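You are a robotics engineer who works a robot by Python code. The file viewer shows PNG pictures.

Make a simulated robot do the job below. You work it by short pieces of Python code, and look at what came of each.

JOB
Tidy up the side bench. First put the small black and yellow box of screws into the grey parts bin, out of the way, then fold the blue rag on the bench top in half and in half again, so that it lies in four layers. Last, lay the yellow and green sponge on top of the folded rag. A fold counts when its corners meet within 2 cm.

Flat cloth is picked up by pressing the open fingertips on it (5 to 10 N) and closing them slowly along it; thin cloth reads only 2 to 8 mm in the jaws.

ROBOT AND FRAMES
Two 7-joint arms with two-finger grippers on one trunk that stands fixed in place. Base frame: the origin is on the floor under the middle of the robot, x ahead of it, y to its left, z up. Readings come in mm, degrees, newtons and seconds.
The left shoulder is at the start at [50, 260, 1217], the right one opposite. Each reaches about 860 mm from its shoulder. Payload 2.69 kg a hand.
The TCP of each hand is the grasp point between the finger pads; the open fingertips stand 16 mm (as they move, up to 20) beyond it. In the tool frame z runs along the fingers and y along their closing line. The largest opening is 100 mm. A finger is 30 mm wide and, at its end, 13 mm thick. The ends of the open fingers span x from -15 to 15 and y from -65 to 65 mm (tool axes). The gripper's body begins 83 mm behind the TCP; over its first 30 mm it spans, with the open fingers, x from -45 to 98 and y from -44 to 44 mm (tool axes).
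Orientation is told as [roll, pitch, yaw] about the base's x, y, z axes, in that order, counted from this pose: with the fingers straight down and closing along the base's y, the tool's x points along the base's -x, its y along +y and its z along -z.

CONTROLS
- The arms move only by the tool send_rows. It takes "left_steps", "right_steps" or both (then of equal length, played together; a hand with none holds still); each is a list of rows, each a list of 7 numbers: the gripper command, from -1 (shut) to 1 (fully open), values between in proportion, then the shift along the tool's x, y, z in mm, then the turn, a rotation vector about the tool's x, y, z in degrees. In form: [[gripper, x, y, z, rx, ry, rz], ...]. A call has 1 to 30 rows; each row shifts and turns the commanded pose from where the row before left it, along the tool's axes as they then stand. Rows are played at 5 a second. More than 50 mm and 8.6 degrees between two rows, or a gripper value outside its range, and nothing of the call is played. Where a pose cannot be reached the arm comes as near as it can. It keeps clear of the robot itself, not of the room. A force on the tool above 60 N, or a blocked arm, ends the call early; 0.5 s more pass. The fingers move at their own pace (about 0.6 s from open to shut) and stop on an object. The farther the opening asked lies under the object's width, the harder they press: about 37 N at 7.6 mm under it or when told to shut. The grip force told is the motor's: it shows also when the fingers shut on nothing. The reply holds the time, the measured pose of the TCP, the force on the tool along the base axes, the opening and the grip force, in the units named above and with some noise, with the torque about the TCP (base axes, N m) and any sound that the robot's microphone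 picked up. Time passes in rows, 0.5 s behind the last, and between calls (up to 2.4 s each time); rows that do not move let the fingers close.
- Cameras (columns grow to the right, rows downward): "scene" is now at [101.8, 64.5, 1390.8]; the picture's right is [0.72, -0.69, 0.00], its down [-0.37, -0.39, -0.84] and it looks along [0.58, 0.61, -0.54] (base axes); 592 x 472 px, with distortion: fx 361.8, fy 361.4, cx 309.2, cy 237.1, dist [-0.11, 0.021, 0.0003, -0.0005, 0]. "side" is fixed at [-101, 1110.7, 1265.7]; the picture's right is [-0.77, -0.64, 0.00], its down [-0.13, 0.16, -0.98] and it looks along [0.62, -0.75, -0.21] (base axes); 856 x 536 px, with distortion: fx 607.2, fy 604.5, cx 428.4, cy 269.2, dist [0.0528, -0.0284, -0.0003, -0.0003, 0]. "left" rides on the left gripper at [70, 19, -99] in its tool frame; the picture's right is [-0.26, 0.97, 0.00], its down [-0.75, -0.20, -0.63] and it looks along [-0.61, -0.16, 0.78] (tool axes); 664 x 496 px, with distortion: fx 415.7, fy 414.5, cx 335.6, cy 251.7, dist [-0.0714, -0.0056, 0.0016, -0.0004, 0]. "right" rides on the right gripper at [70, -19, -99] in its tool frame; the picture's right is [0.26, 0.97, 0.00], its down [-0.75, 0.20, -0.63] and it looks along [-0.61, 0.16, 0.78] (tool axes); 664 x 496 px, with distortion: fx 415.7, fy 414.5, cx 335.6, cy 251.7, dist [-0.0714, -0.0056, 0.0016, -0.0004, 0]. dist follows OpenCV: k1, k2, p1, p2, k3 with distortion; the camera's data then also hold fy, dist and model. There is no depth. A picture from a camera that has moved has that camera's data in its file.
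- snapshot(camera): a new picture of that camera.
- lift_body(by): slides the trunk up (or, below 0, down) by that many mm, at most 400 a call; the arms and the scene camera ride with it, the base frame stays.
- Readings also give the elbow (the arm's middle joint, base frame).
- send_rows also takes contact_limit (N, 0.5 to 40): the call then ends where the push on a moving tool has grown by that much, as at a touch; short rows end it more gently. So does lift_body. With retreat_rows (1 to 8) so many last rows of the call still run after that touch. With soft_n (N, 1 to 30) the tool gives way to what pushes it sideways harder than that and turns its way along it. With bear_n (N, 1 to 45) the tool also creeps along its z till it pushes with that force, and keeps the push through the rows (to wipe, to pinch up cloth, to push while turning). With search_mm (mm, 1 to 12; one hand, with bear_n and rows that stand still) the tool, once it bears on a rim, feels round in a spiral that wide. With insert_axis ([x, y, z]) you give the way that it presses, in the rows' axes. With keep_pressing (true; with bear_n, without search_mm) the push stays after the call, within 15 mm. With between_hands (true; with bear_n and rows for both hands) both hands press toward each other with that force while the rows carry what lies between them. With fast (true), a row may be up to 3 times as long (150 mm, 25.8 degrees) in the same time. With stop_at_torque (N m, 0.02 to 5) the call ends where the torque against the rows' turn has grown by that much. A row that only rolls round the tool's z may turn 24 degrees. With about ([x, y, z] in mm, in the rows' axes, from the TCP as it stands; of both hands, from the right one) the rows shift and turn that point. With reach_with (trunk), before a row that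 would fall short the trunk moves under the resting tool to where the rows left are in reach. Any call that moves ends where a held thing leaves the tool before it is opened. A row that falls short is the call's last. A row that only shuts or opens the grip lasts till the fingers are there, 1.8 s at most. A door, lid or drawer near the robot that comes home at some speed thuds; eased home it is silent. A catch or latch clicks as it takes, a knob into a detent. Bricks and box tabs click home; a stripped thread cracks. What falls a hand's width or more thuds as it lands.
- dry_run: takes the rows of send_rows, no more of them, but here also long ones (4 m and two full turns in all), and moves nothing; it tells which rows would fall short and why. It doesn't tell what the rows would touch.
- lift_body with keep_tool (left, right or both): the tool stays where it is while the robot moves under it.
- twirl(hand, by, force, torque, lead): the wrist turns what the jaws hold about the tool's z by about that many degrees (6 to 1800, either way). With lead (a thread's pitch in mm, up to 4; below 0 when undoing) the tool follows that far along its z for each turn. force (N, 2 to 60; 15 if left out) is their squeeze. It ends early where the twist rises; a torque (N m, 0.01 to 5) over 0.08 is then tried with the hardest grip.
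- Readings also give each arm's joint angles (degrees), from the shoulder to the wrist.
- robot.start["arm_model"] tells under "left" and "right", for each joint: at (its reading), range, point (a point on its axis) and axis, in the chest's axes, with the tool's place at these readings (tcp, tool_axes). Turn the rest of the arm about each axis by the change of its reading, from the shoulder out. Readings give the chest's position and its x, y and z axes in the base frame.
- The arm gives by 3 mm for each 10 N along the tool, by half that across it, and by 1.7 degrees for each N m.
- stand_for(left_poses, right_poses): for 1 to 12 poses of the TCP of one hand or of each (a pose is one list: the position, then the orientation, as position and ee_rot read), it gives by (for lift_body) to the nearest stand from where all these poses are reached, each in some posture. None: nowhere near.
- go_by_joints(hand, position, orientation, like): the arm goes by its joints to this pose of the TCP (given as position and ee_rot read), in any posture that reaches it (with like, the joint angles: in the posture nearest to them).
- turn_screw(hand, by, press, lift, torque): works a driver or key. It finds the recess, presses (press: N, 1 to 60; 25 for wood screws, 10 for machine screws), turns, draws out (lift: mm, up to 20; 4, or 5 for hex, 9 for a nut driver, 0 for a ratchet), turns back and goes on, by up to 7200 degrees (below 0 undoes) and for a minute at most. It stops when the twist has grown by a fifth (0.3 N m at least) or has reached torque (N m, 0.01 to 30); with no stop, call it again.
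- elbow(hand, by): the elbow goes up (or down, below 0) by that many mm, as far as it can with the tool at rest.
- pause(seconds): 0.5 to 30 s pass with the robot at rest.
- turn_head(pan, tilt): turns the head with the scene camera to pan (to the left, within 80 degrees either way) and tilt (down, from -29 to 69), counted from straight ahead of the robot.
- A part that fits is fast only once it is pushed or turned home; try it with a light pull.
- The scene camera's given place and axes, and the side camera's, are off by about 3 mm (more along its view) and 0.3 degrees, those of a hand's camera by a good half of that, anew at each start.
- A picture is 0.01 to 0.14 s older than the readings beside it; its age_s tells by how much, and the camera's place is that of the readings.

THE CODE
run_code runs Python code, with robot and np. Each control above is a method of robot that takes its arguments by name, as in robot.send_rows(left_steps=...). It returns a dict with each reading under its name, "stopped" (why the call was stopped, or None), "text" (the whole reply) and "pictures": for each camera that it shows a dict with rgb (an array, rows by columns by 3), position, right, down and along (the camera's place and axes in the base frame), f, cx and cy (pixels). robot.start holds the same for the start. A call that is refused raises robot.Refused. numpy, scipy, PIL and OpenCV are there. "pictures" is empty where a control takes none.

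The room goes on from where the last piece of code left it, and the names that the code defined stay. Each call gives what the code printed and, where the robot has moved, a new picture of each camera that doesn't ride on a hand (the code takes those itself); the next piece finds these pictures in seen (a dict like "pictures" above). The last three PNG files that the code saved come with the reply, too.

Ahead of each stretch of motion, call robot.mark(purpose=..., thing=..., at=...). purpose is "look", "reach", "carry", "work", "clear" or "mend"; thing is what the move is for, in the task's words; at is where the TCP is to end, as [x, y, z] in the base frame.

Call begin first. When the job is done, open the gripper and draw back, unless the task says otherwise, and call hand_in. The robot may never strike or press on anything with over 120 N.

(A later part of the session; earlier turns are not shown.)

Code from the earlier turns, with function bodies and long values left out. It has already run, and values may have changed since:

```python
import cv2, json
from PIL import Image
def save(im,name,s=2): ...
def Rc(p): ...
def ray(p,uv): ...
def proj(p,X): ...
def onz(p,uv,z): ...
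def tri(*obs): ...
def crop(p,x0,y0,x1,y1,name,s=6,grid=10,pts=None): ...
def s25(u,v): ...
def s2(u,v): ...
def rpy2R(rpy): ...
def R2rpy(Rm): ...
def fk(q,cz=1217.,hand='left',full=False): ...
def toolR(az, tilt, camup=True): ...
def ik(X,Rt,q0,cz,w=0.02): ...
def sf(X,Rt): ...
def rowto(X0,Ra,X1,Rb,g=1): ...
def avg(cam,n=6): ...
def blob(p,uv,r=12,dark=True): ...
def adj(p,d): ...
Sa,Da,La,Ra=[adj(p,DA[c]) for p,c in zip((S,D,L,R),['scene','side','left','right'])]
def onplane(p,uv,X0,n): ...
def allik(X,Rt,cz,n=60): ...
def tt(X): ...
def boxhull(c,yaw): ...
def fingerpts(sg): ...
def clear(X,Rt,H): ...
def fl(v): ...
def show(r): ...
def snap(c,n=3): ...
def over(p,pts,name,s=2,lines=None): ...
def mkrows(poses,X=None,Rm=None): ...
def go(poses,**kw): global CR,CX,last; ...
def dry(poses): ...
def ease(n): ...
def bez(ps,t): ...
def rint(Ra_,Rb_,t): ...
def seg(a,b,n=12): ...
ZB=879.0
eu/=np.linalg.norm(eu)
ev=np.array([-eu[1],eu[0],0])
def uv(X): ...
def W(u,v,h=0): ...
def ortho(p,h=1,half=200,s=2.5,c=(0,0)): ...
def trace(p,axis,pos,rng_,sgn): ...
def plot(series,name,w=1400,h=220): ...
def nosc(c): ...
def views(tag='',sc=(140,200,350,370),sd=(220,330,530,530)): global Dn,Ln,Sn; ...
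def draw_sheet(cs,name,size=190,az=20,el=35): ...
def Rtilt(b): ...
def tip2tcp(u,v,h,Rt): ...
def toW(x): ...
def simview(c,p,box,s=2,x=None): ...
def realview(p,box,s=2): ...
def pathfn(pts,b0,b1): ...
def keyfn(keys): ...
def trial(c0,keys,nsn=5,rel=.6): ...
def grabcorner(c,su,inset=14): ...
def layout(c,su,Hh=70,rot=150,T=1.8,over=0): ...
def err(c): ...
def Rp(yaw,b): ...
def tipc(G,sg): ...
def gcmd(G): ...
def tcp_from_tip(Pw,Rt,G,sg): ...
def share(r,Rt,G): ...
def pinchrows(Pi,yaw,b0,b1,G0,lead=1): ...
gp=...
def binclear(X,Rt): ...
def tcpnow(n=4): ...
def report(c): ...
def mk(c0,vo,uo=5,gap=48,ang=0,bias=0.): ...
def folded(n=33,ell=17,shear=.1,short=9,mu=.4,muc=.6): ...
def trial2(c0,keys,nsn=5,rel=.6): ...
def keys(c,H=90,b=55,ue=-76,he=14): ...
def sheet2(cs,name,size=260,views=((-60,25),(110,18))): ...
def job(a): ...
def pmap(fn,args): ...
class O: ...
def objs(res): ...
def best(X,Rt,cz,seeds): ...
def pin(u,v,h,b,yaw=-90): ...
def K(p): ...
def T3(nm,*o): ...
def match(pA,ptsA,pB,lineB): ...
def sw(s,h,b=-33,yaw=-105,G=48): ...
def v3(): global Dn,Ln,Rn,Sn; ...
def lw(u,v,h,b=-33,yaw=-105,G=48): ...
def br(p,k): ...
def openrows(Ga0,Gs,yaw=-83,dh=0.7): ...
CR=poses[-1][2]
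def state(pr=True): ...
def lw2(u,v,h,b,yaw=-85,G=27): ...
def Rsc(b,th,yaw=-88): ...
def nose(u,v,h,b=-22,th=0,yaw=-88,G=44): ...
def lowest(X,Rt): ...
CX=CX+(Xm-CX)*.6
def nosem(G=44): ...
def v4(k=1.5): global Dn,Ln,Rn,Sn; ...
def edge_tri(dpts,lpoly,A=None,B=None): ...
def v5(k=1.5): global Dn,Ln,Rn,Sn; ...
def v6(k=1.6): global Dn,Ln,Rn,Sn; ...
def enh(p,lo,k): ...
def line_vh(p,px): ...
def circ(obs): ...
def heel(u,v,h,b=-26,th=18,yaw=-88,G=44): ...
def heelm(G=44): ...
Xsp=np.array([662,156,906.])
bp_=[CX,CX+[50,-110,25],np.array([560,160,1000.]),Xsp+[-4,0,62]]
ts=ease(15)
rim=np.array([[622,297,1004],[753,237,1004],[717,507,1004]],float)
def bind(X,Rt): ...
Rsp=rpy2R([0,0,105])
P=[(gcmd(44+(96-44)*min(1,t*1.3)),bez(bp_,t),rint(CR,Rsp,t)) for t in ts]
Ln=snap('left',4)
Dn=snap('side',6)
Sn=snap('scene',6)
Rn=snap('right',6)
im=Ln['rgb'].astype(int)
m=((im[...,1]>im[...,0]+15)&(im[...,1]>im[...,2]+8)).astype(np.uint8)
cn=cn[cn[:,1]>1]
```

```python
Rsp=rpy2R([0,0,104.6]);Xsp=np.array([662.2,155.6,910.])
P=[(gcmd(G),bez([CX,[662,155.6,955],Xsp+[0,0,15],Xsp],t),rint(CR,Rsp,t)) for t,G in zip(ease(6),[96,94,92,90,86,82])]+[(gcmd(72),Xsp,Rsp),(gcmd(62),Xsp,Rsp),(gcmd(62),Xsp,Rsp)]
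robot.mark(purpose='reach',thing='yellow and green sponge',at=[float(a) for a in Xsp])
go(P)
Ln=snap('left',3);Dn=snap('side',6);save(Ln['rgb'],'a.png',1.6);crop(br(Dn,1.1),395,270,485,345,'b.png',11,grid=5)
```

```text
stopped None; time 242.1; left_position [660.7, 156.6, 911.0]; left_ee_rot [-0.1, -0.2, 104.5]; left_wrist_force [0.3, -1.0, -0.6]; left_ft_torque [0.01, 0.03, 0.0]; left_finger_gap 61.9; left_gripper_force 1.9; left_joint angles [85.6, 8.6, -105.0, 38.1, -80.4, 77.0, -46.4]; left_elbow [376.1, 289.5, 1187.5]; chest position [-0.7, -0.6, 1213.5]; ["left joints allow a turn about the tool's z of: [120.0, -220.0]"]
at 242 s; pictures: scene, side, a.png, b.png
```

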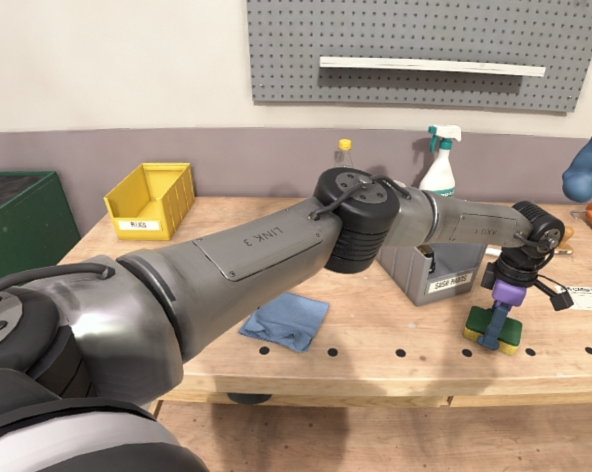

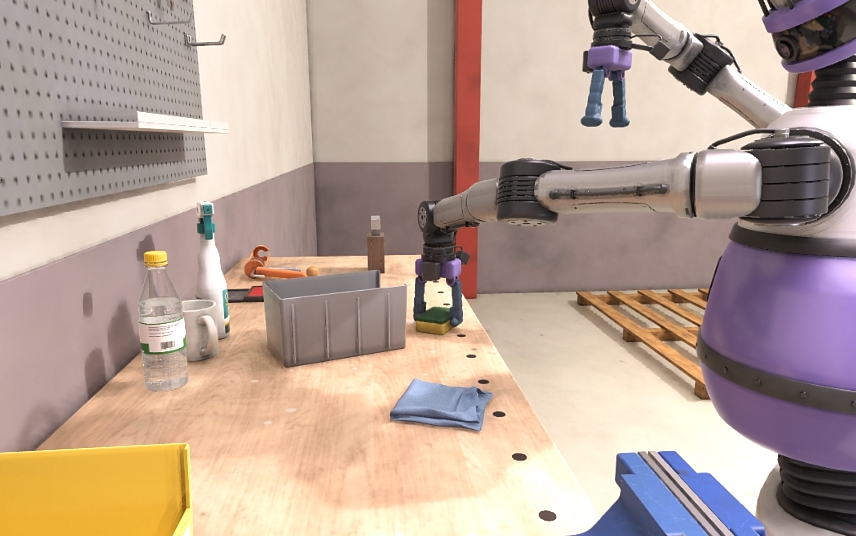

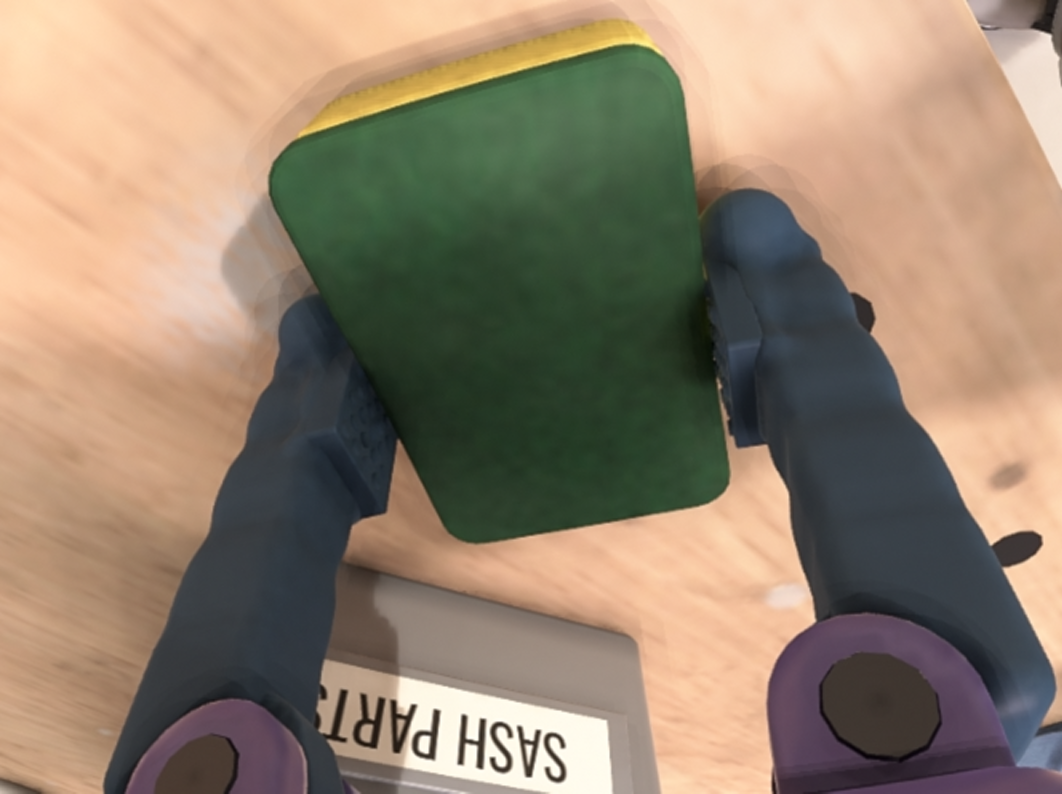

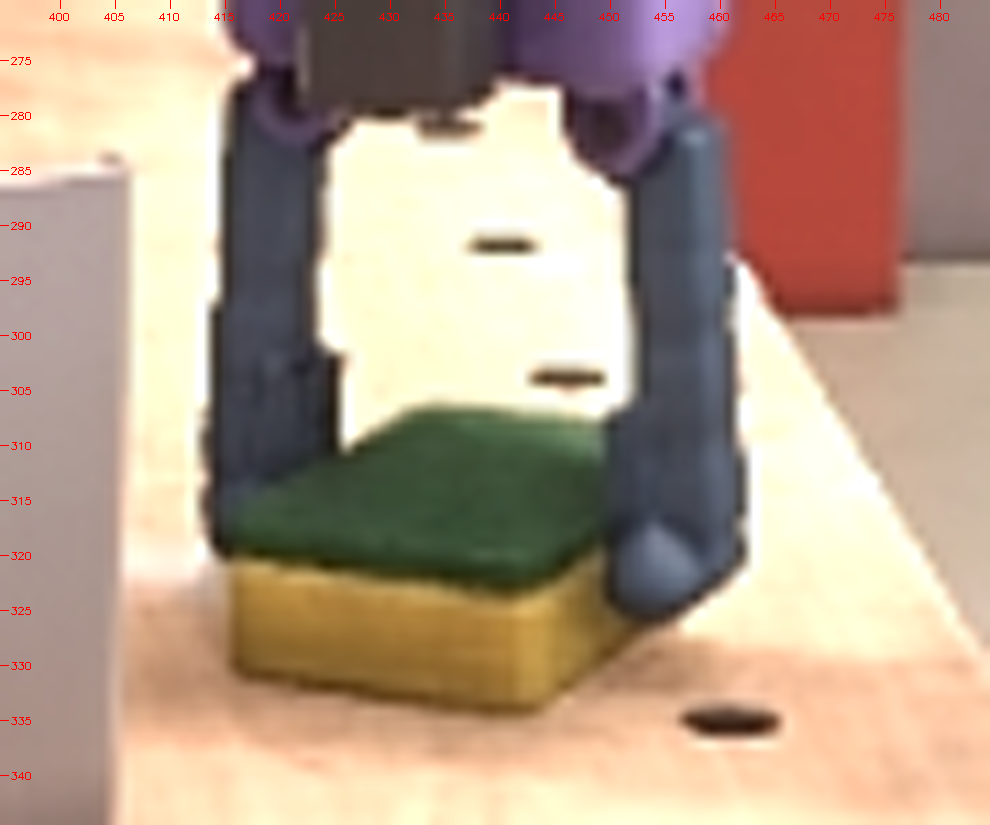

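```python
Rpl=rpy2R([0,0,117]);Xpl=W(-36,-128,0);Xpl[2]=915.
g=gcmd(56)
bp2=[Xsp,Xsp+[0,0,85],np.array([540,140,1000.]),np.array([430,330,1000.]),Xpl+[0,0,85],Xpl+[0,0,26]]
P=[(g,Xsp,Rsp),(g,Xsp,Rsp)]+[(g,bez(bp2,t),rint(Rsp,Rpl,t)) for t in ease(22)]
dry(P);print(np.round([p[1] for p in P]));print([bind(p[1],p[2]) for p in P])
sp=np.array([[x,y,-0+z] for x in (-48,48) for y in (-50,50) for z in (0,32)])
def spd(X,Rt):
    Q=sp@Rt.T+X;out=9e9
    for a,b in ((rim[0],rim[1]),(rim[0],rim[2])):
        d=(b-a)[:2];t=np.clip((Q[:,:2]-a[:2])@d/(d@d),0,1);out=min(out,np.linalg.norm(Q[:,:2]-a[:2]-t[:,None]*d,axis=1).min())
    return round(out)
print([spd(p[1],p[2]) for p in P])
robot.mark(purpose='carry',thing='yellow and green sponge',at=[float(a) for a in Xpl])
go(P)
Ln=snap('left',3);Dn=snap('side',6);Sn=snap('scene',6);save(Ln['rgb'],'a.png',1.6);crop(br(Dn,1.1),375,330,505,440,'b.png',9,grid=10)
```

```text
every row is in reach
[[662. 156. 910.]
 [662. 156. 910.]
 [662. 156. 913.]
 [662. 156. 919.]
 [659. 155. 930.]
 [654. 156. 941.]
 [644. 157. 954.]
 [629. 161. 965.]
 [610. 169. 975.]
 [586. 183. 983.]
 [560. 203. 989.]
 [533. 229. 993.]
 [506. 260. 995.]
 [483. 295. 995.]
 [463. 329. 993.]
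 [448. 362. 990.]
 [437. 391. 985.]
 [429. 414. 978.]
 [425. 430. 971.]
 [423. 441. 963.]
 [422. 446. 955.]
 [422. 449. 948.]
 [422. 449. 943.]
 [422. 449. 941.]]
[49, 49, 49, 49, 51, 56, 64, 72, 79, 83, 85, 96, 113, 114, 124, 141, 158, 164, 169, 171, 171, 171, 170, 170]
[43, 43, 43, 43, 44, 46, 49, 51, 52, 49, 45, 59, 82, 80, 95, 117, 139, 155, 165, 171, 175, 176, 176, 176]
stopped None; time 247.6; left_position [422.8, 448.7, 940.6]; left_ee_rot [0.0, -0.1, 117.0]; left_wrist_force [-0.8, -0.1, -0.1]; left_ft_torque [0.0, -0.03, 0.01]; left_finger_gap 54.7; left_gripper_force 2.9; left_joint angles [96.3, 77.8, -109.7, 106.0, -92.5, 76.7, -34.6]; left_elbow [140.9, 579.2, 1217.7]; chest position [0.5, 0.2, 1217.1]; ["left joints allow a turn about the tool's z of: [130.0, -200.0]"]
at 248 s; pictures: scene, side, a.png, b.png
```

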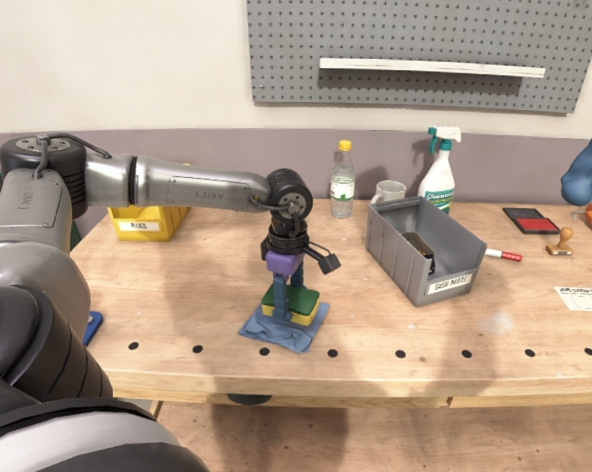

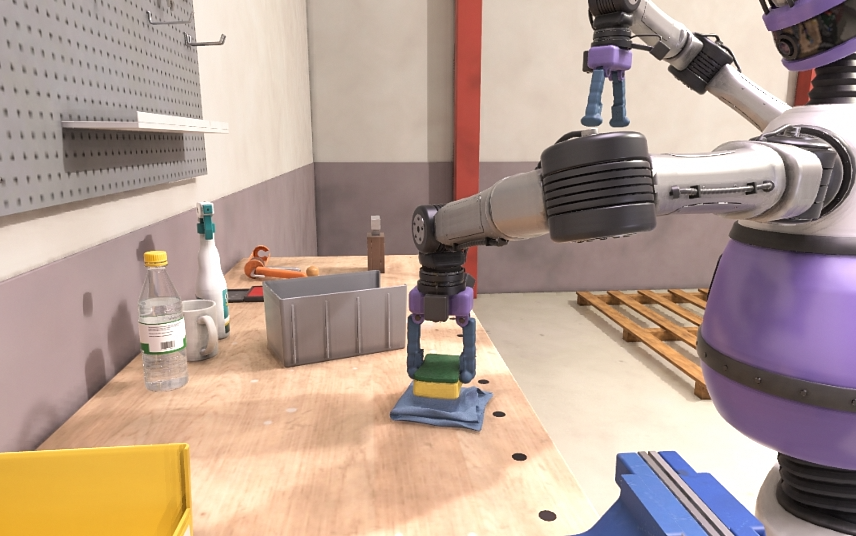

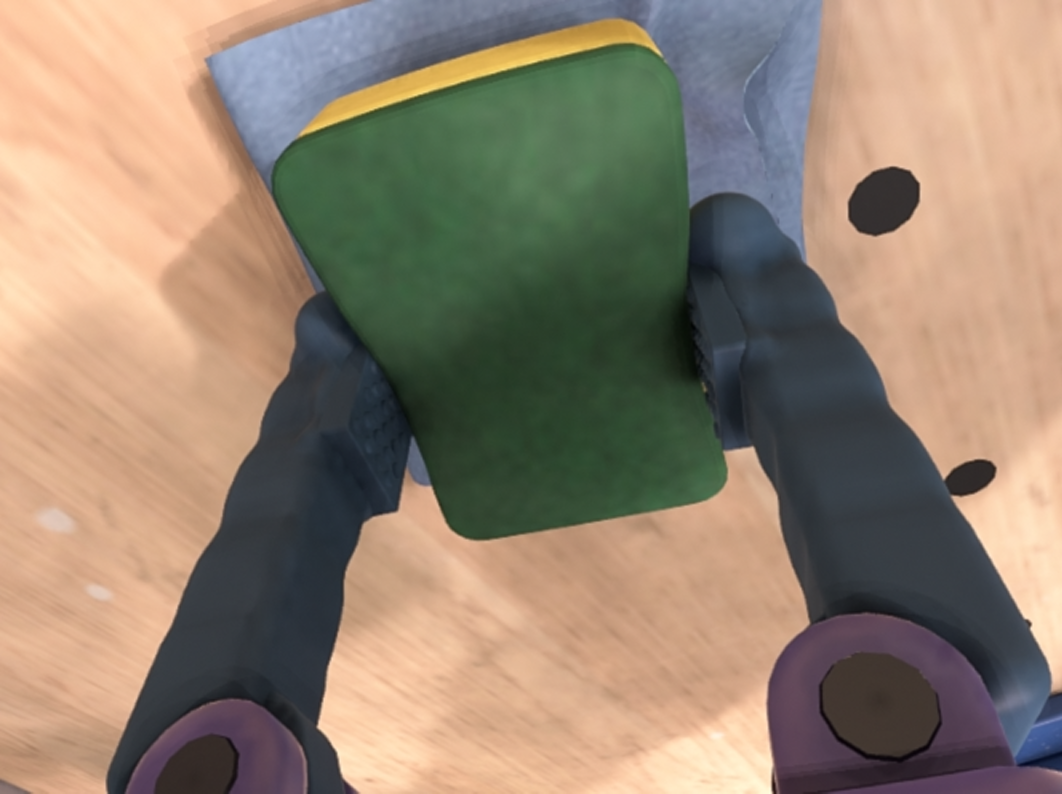

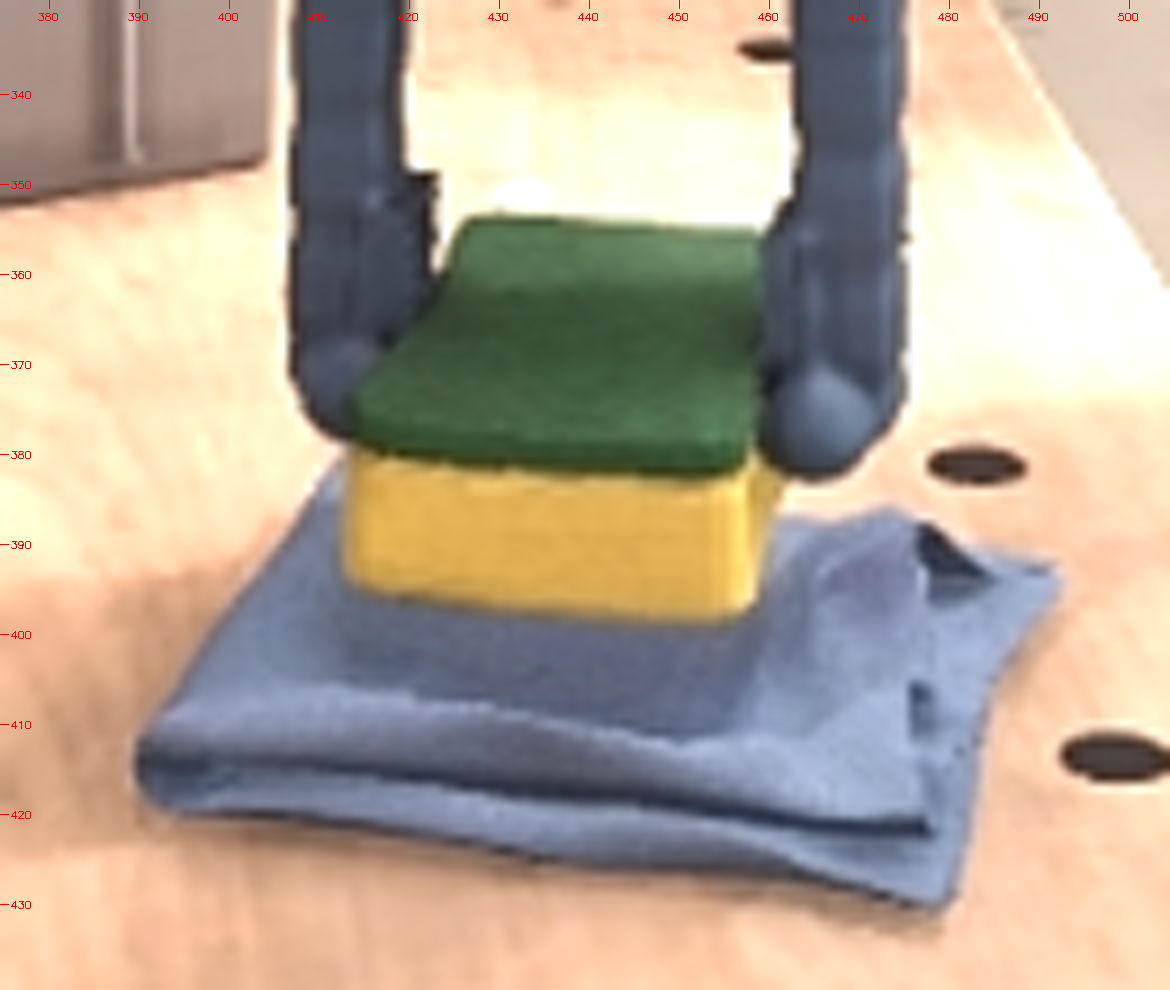

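```python
X0_=CX.copy();Xpl[2]=914.
P=[(g,X0_+(Xpl-X0_)*t,Rpl) for t in ease(6)]
robot.mark(purpose='carry',thing='yellow and green sponge',at=[float(a) for a in Xpl])
go(P,contact_limit=2.5)
Ln=snap('left',3);Dn=snap('side',6);Sn=snap('scene',6);save(Ln['rgb'],'a.png',1.6);crop(br(Dn,1.1),375,330,505,440,'b.png',9,grid=10);crop(br(Sn,1.3),230,275,335,362,'c.png',10,grid=5)
```

```text
stopped None; time 249.4; left_position [421.7, 449.0, 913.8]; left_ee_rot [0.0, 0.0, 117.0]; left_wrist_force [0.1, 0.1, 0.4]; left_ft_torque [0.01, 0.01, 0.0]; left_finger_gap 54.7; left_gripper_force 2.7; left_joint angles [97.0, 76.4, -115.0, 104.7, -93.2, 72.0, -34.4]; left_elbow [145.9, 573.6, 1221.7]; chest position [1.0, 0.7, 1215.7]; ["left joints allow a turn about the tool's z of: [130.0, -200.0]"]
at 249 s; pictures: scene, side, a.png, b.png, c.png
```

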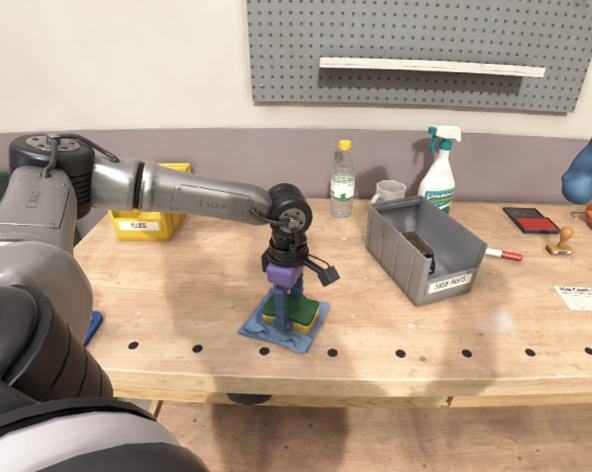

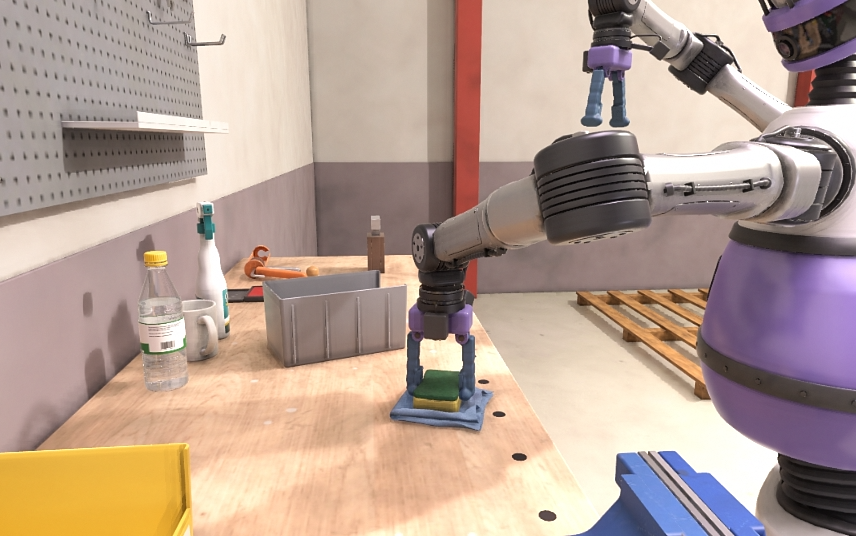

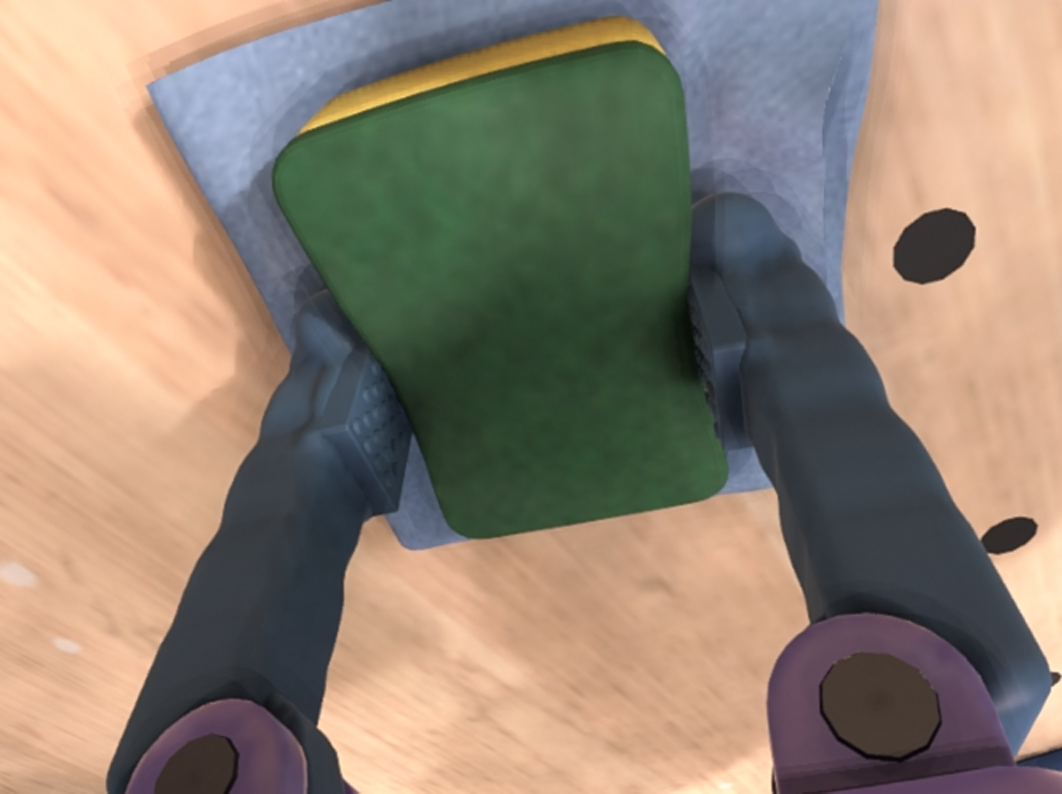

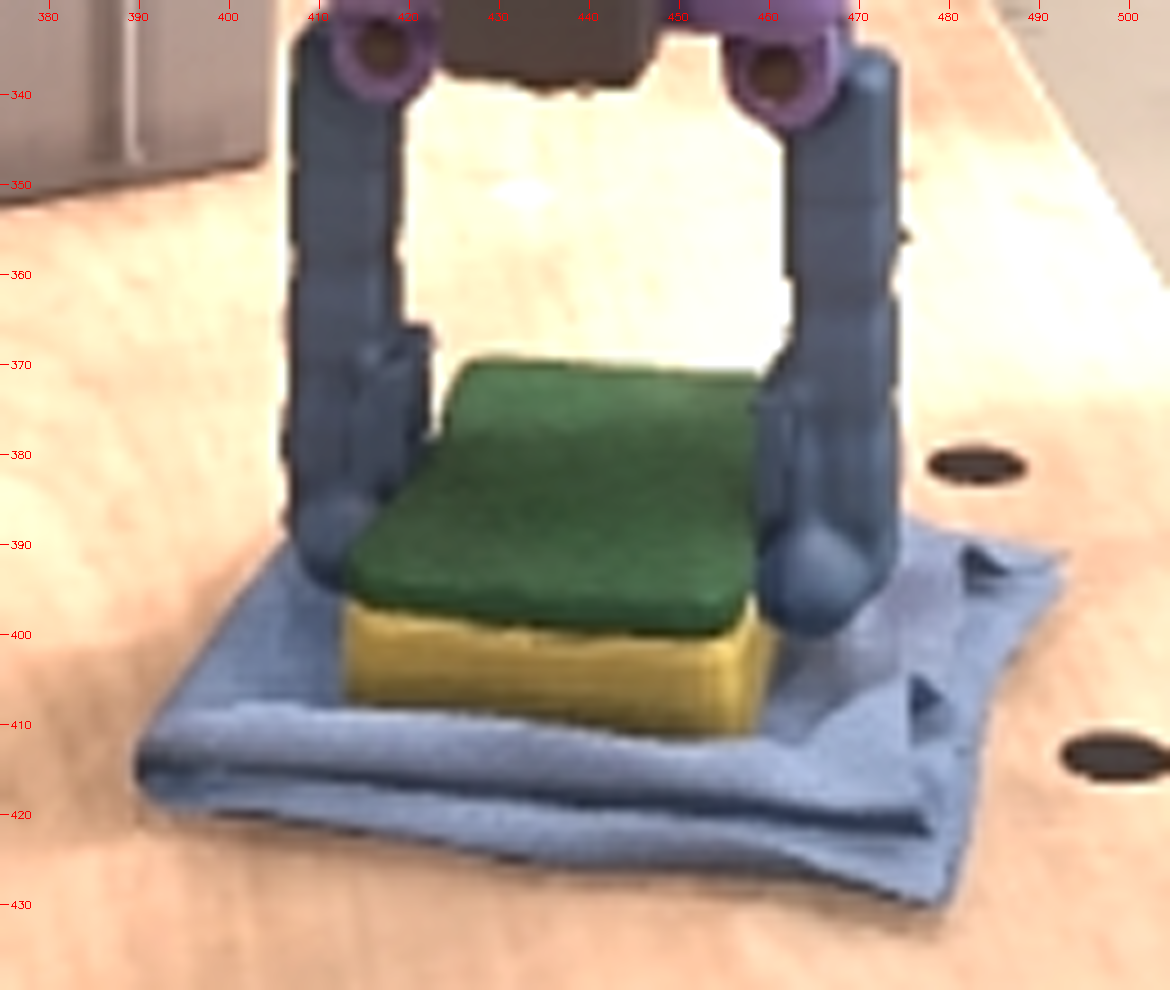

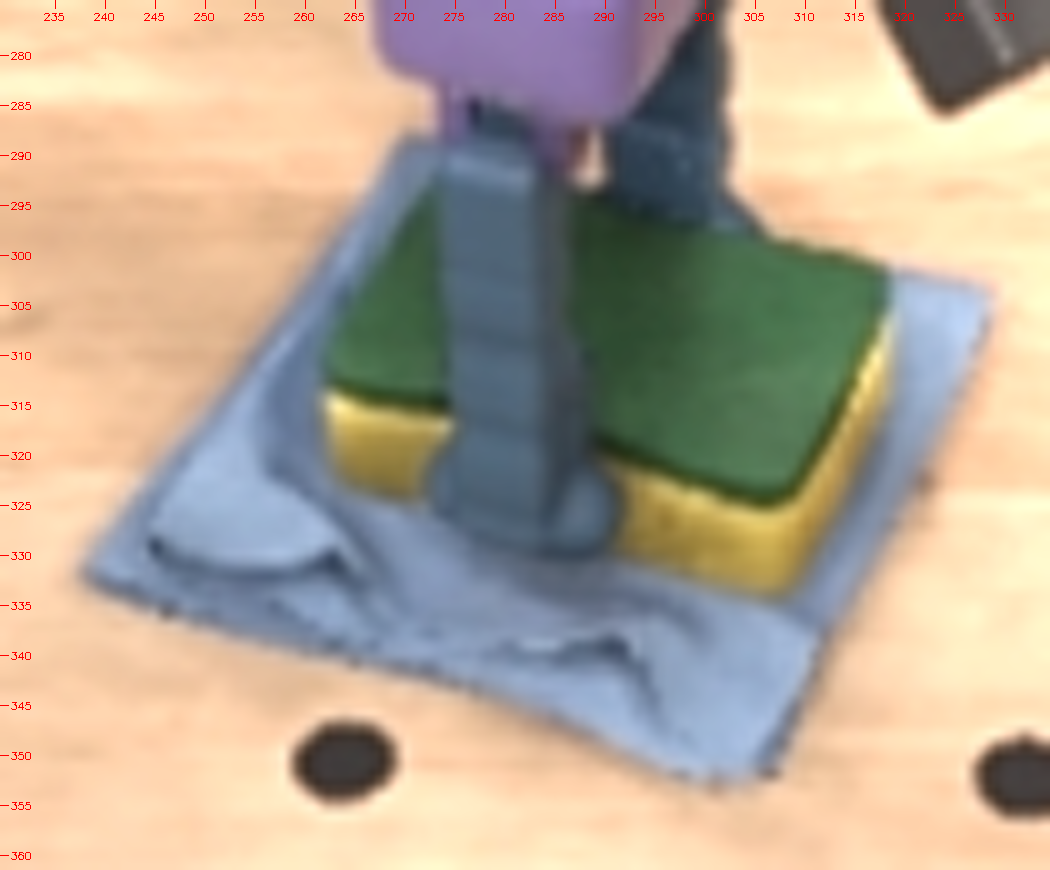

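```python
Xe_=W(-85,-225,0);Xe_[2]=1045
bp3=[Xpl+[0,0,2],Xpl+[0,0,75],Xpl+[0,0,115],Xe_]
P=[(gcmd(66),Xpl,Rpl),(gcmd(78),Xpl+[0,0,0.5],Rpl),(gcmd(86),Xpl+[0,0,1],Rpl),(gcmd(88),Xpl+[0,0,2],Rpl)]+[(gcmd(min(100,88+24*t)),bez(bp3,t),Rpl) for t in ease(9)]
dry(P)
robot.mark(purpose='clear',thing='yellow and green sponge',at=[float(a) for a in Xe_])
go(P)
Ln=snap('left',10);Dn=snap('side',10);Sn=snap('scene',10);Rn=snap('right',10);save(br(Ln,1.15)['rgb'],'a.png',1.8);crop(br(Dn,1.1),375,350,505,440,'b.png',9,grid=10);crop(br(Sn,1.3),230,275,335,362,'c.png',10,grid=5)
```

```text
every row is in reach
stopped None; time 252.6; left_position [408.4, 342.0, 1045.1]; left_ee_rot [-0.2, -0.2, 117.1]; left_wrist_force [0.2, 0.0, 0.2]; left_ft_torque [0.01, 0.01, 0.01]; left_finger_gap 97.5; left_gripper_force 0.0; left_joint angles [111.5, 69.6, -107.9, 117.8, -82.6, 88.7, -15.9]; left_elbow [177.4, 563.4, 1254.9]; chest position [0.2, -0.0, 1211.6]; ["left joints allow a turn about the tool's z of: [150.0, -190.0]"]
at 253 s; pictures: scene, side, a.png, b.png, c.png
```

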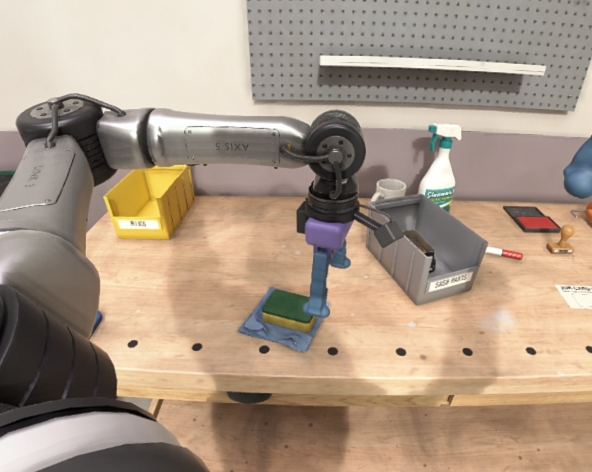

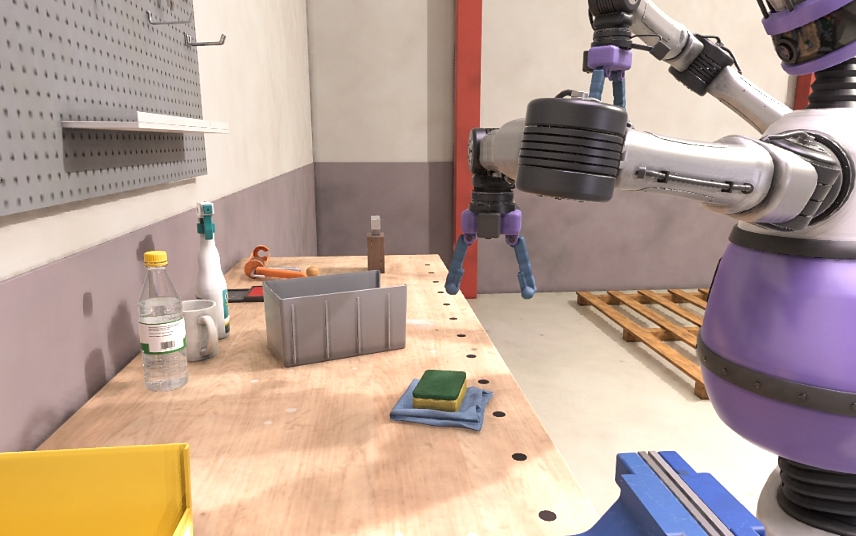

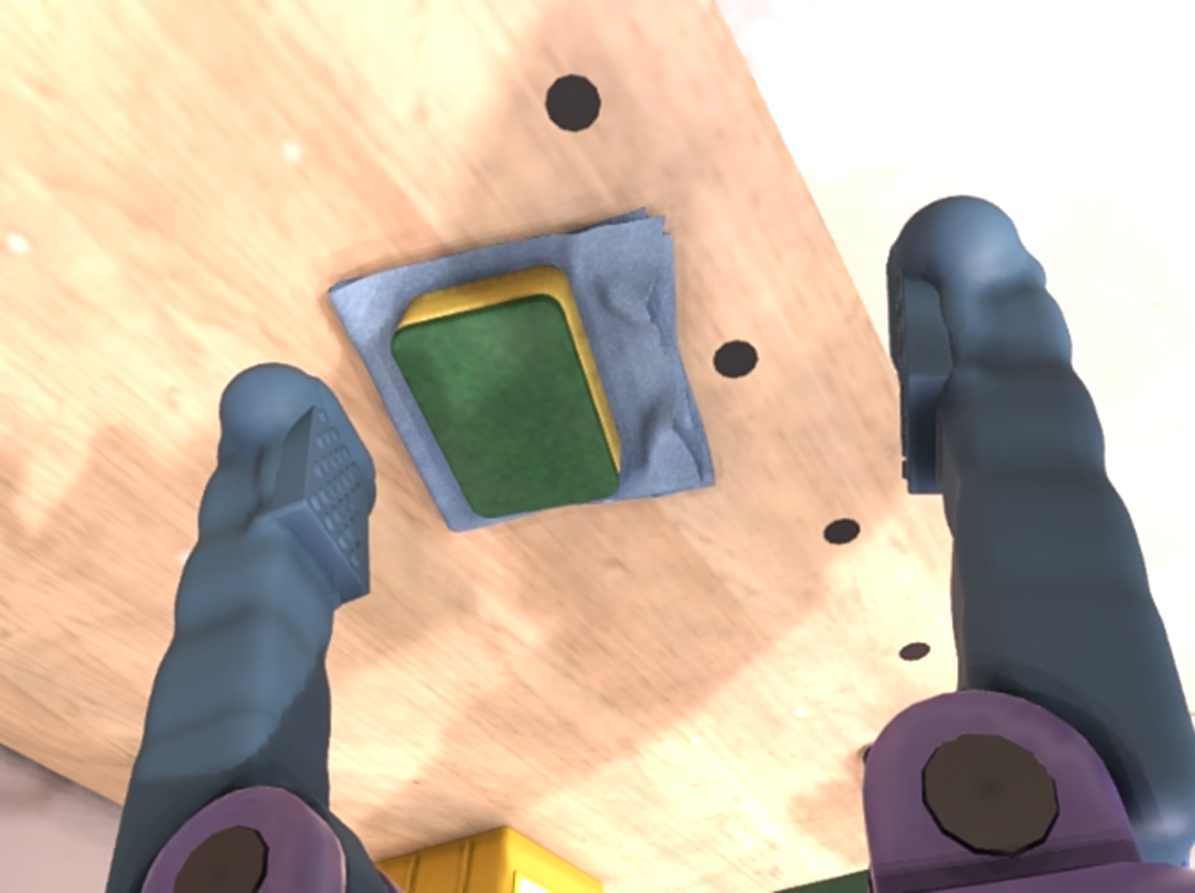

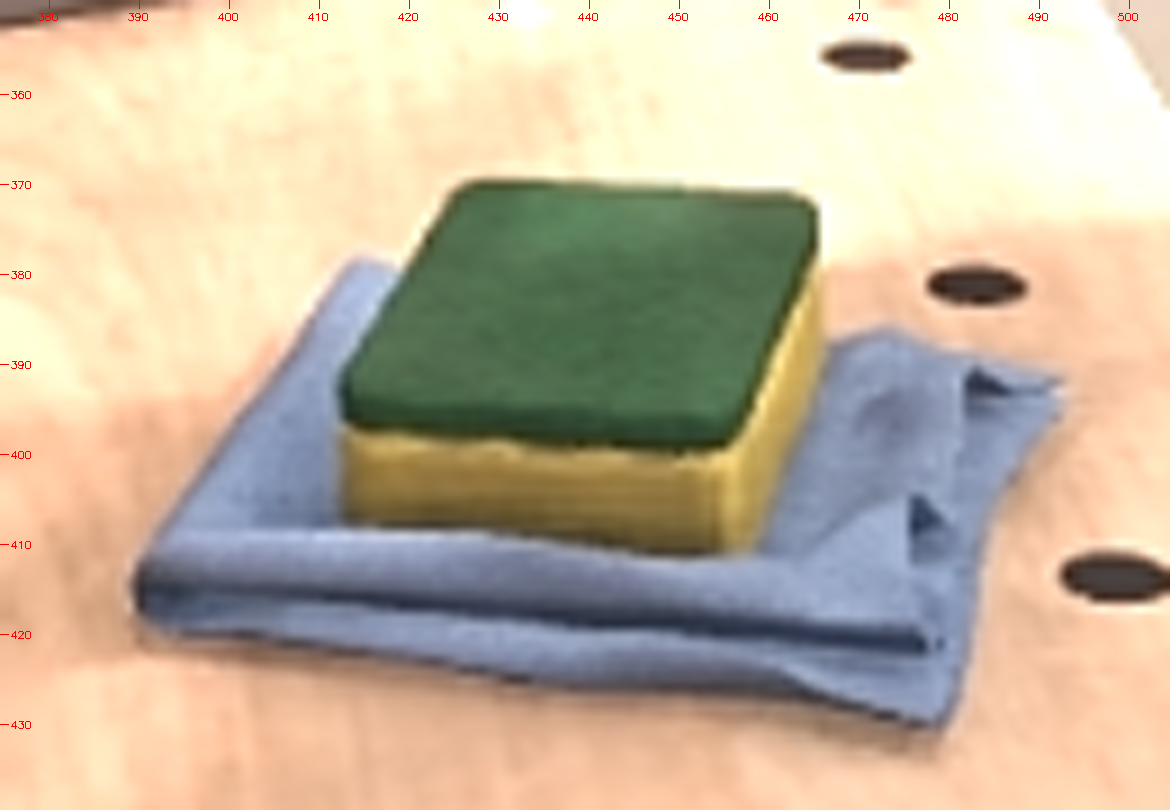

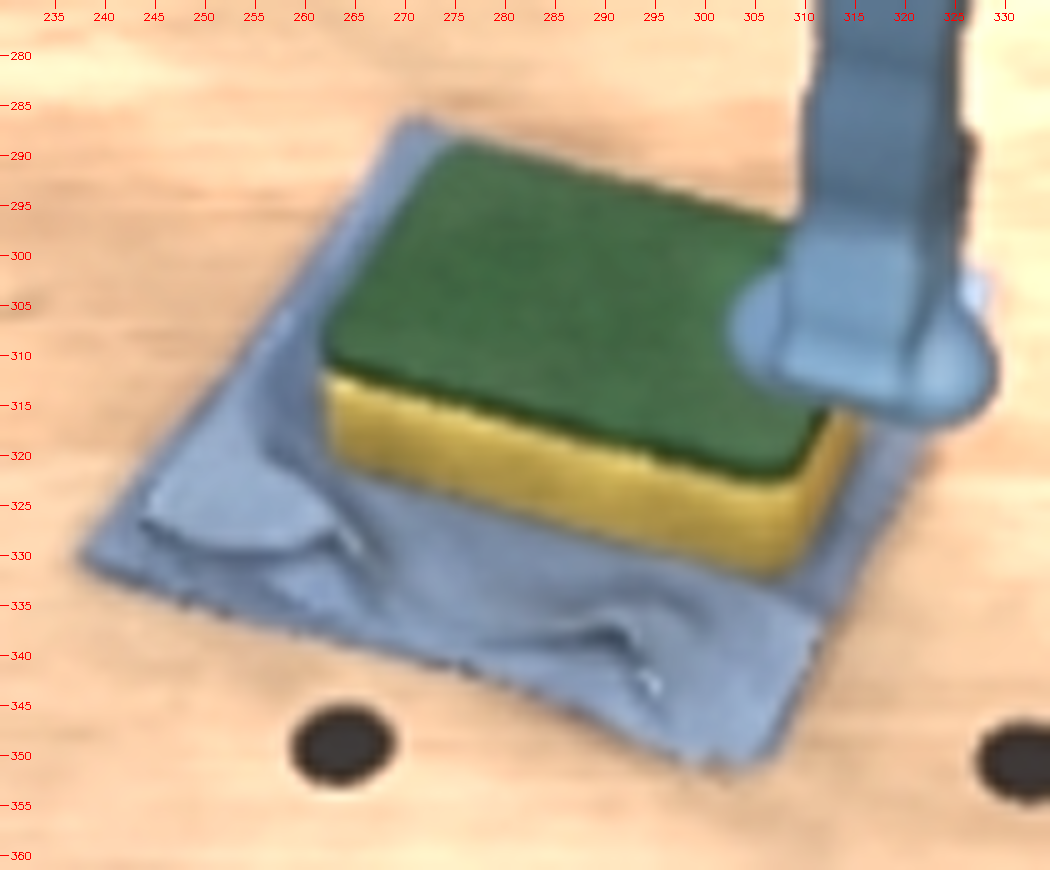

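```python
crop(br(Ln,1.2),335,100,410,285,'a.png',7,grid=10)
Fl4=T3('Flow',(Ln,(369.3,119.3)),(Dn,(492.8,391.3)))
Ft4=onz(Ln,(373,130),ZB+2.5);Nl4=onz(Ln,(358.3,115.5),ZB+0.6);print(np.round(uv(Ft4),1),np.round(uv(Nl4),1))
Nt4=Nl4+(-4.5*eu+16*ev)
for n1,a in dict(Flow=Fl4,Ftop=Ft4,Nlow=Nl4,Ntop=Nt4).items(): print(n1,[round(float(np.linalg.norm(a-b)),1) for b in (Fl4,Ft4,Nl4,Nt4)])
t1=T3('tubeflap',(Dn,(477.5,420.3)),(Ln,(389.3,269.5)),(Sn,(243.8,326.5)));t2=T3('tubenear',(Dn,(479.3,430.3)),(Ln,(396.5,269.3)),(Sn,(237.2,330)));print(np.linalg.norm(t1-t2))
Image.fromarray(np.vstack([Da['rgb'][150:536,0:600],Dn['rgb'][150:536,0:600]])).resize((900,1158)).save('b.png')
Image.fromarray(np.vstack([Sa['rgb'][90:420],Sn['rgb'][90:420]])).resize((1066,1188)).save('c.png')
```

```text
Flow [-101.7 -191.     3.1] [0.5, 0.5]
[-103.9 -183.2    2.5] [ -95.4 -193.7    0.6]
Flow [0.0, 8.2, 7.3, 13.6]
Ftop [8.2, 0.0, 13.7, 7.1]
Nlow [7.3, 13.7, 0.0, 16.6]
Ntop [13.6, 7.1, 16.6, 0.0]
tubeflap [-106.7  -68.8   12.9] [1.6, 1.3, 1.3]
tubenear [-112.7  -58.3    3.7] [0.8, 0.1, 0.7]
15.199970053088665
at 253 s; pictures: a.png, b.png, c.png
```

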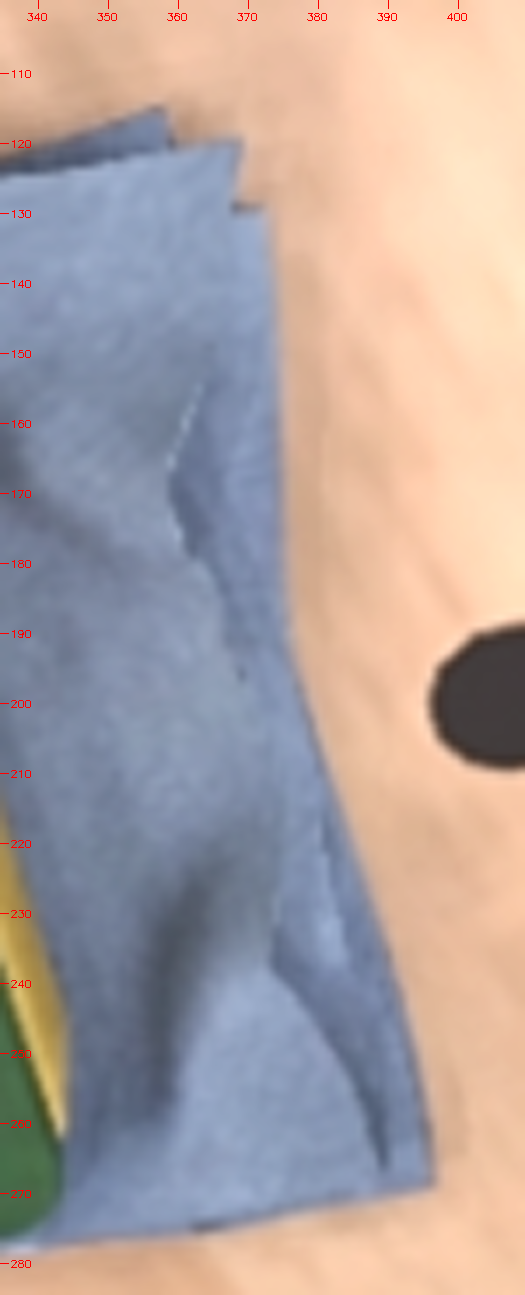

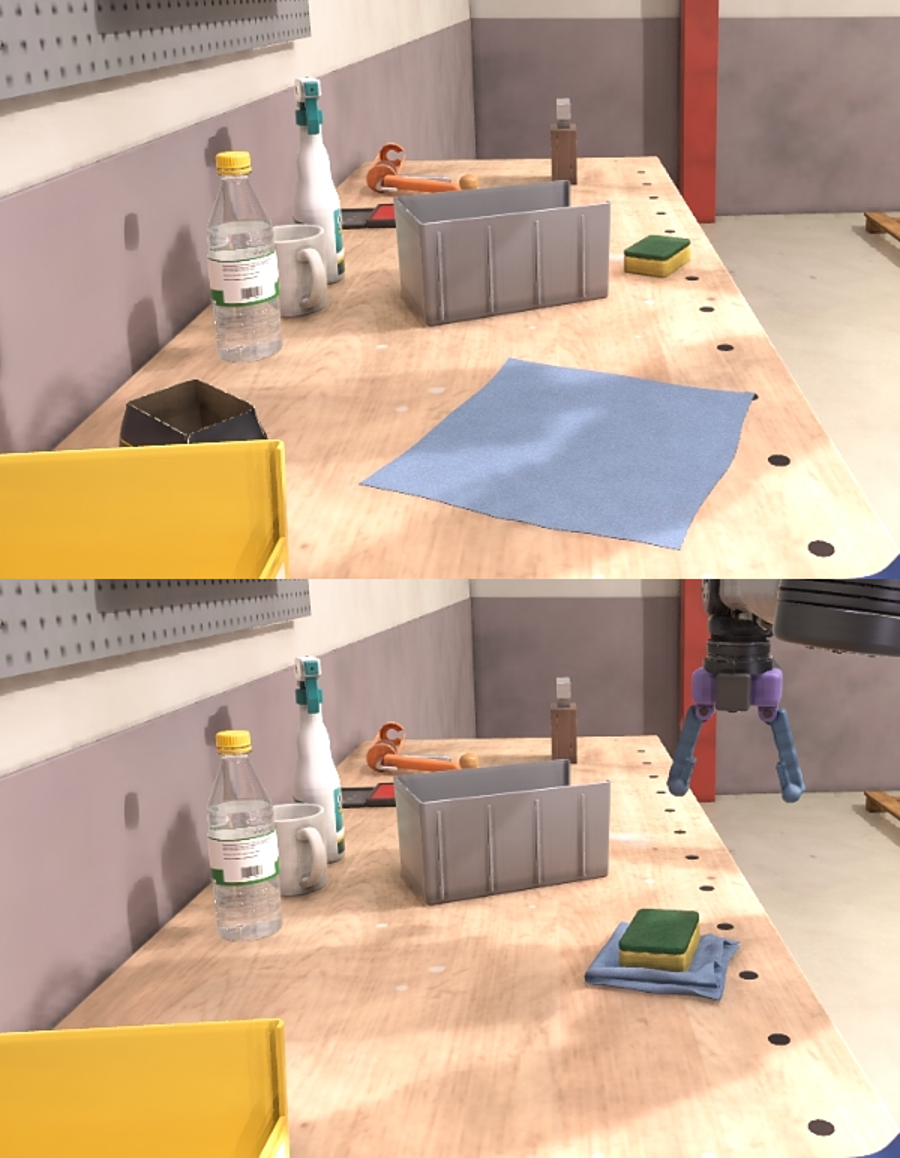

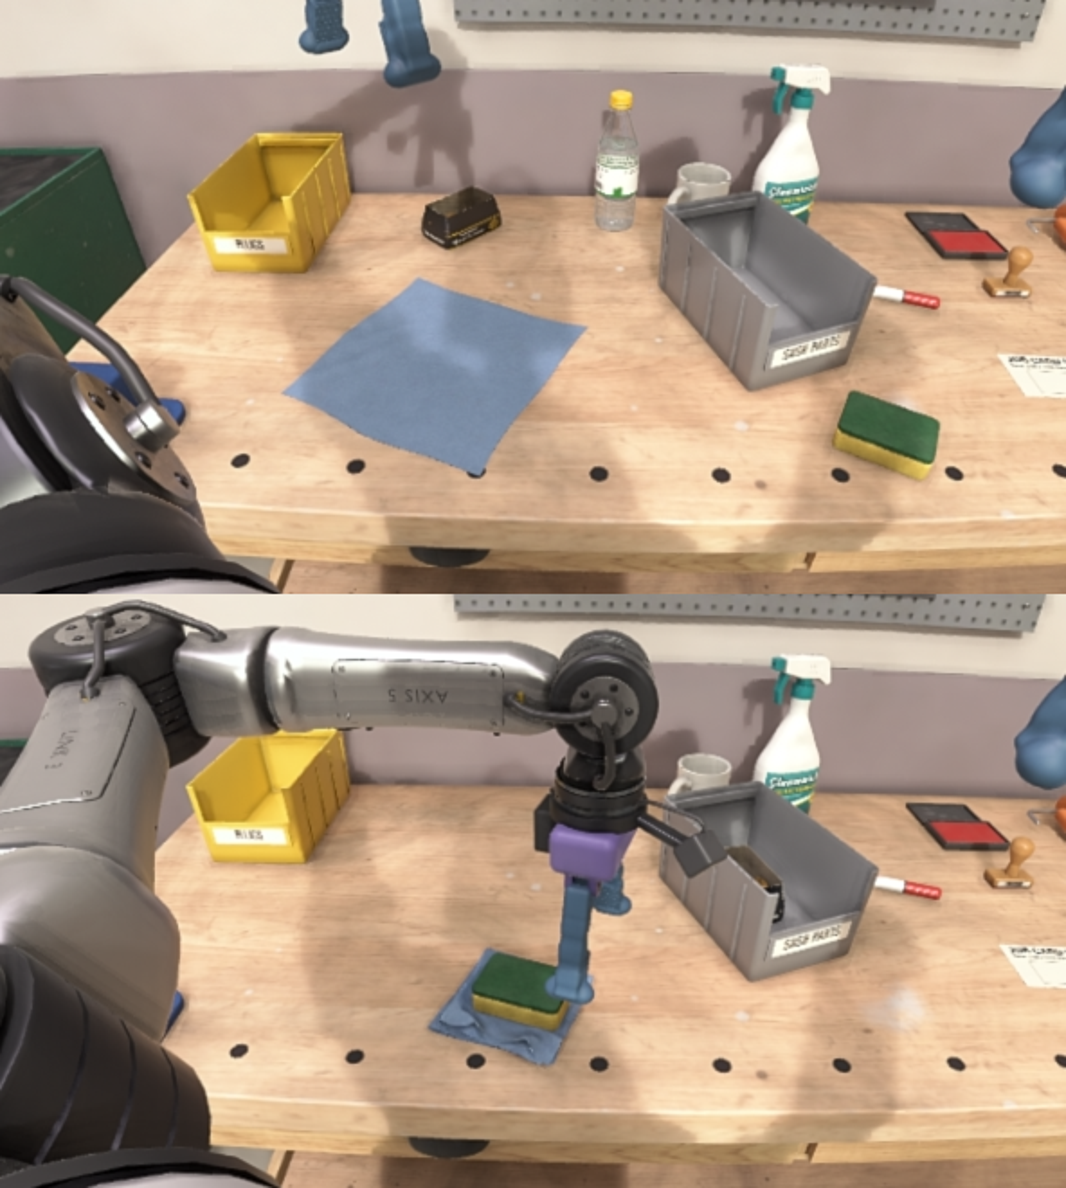

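Request:
hand_in()

```text
Handed in.
```

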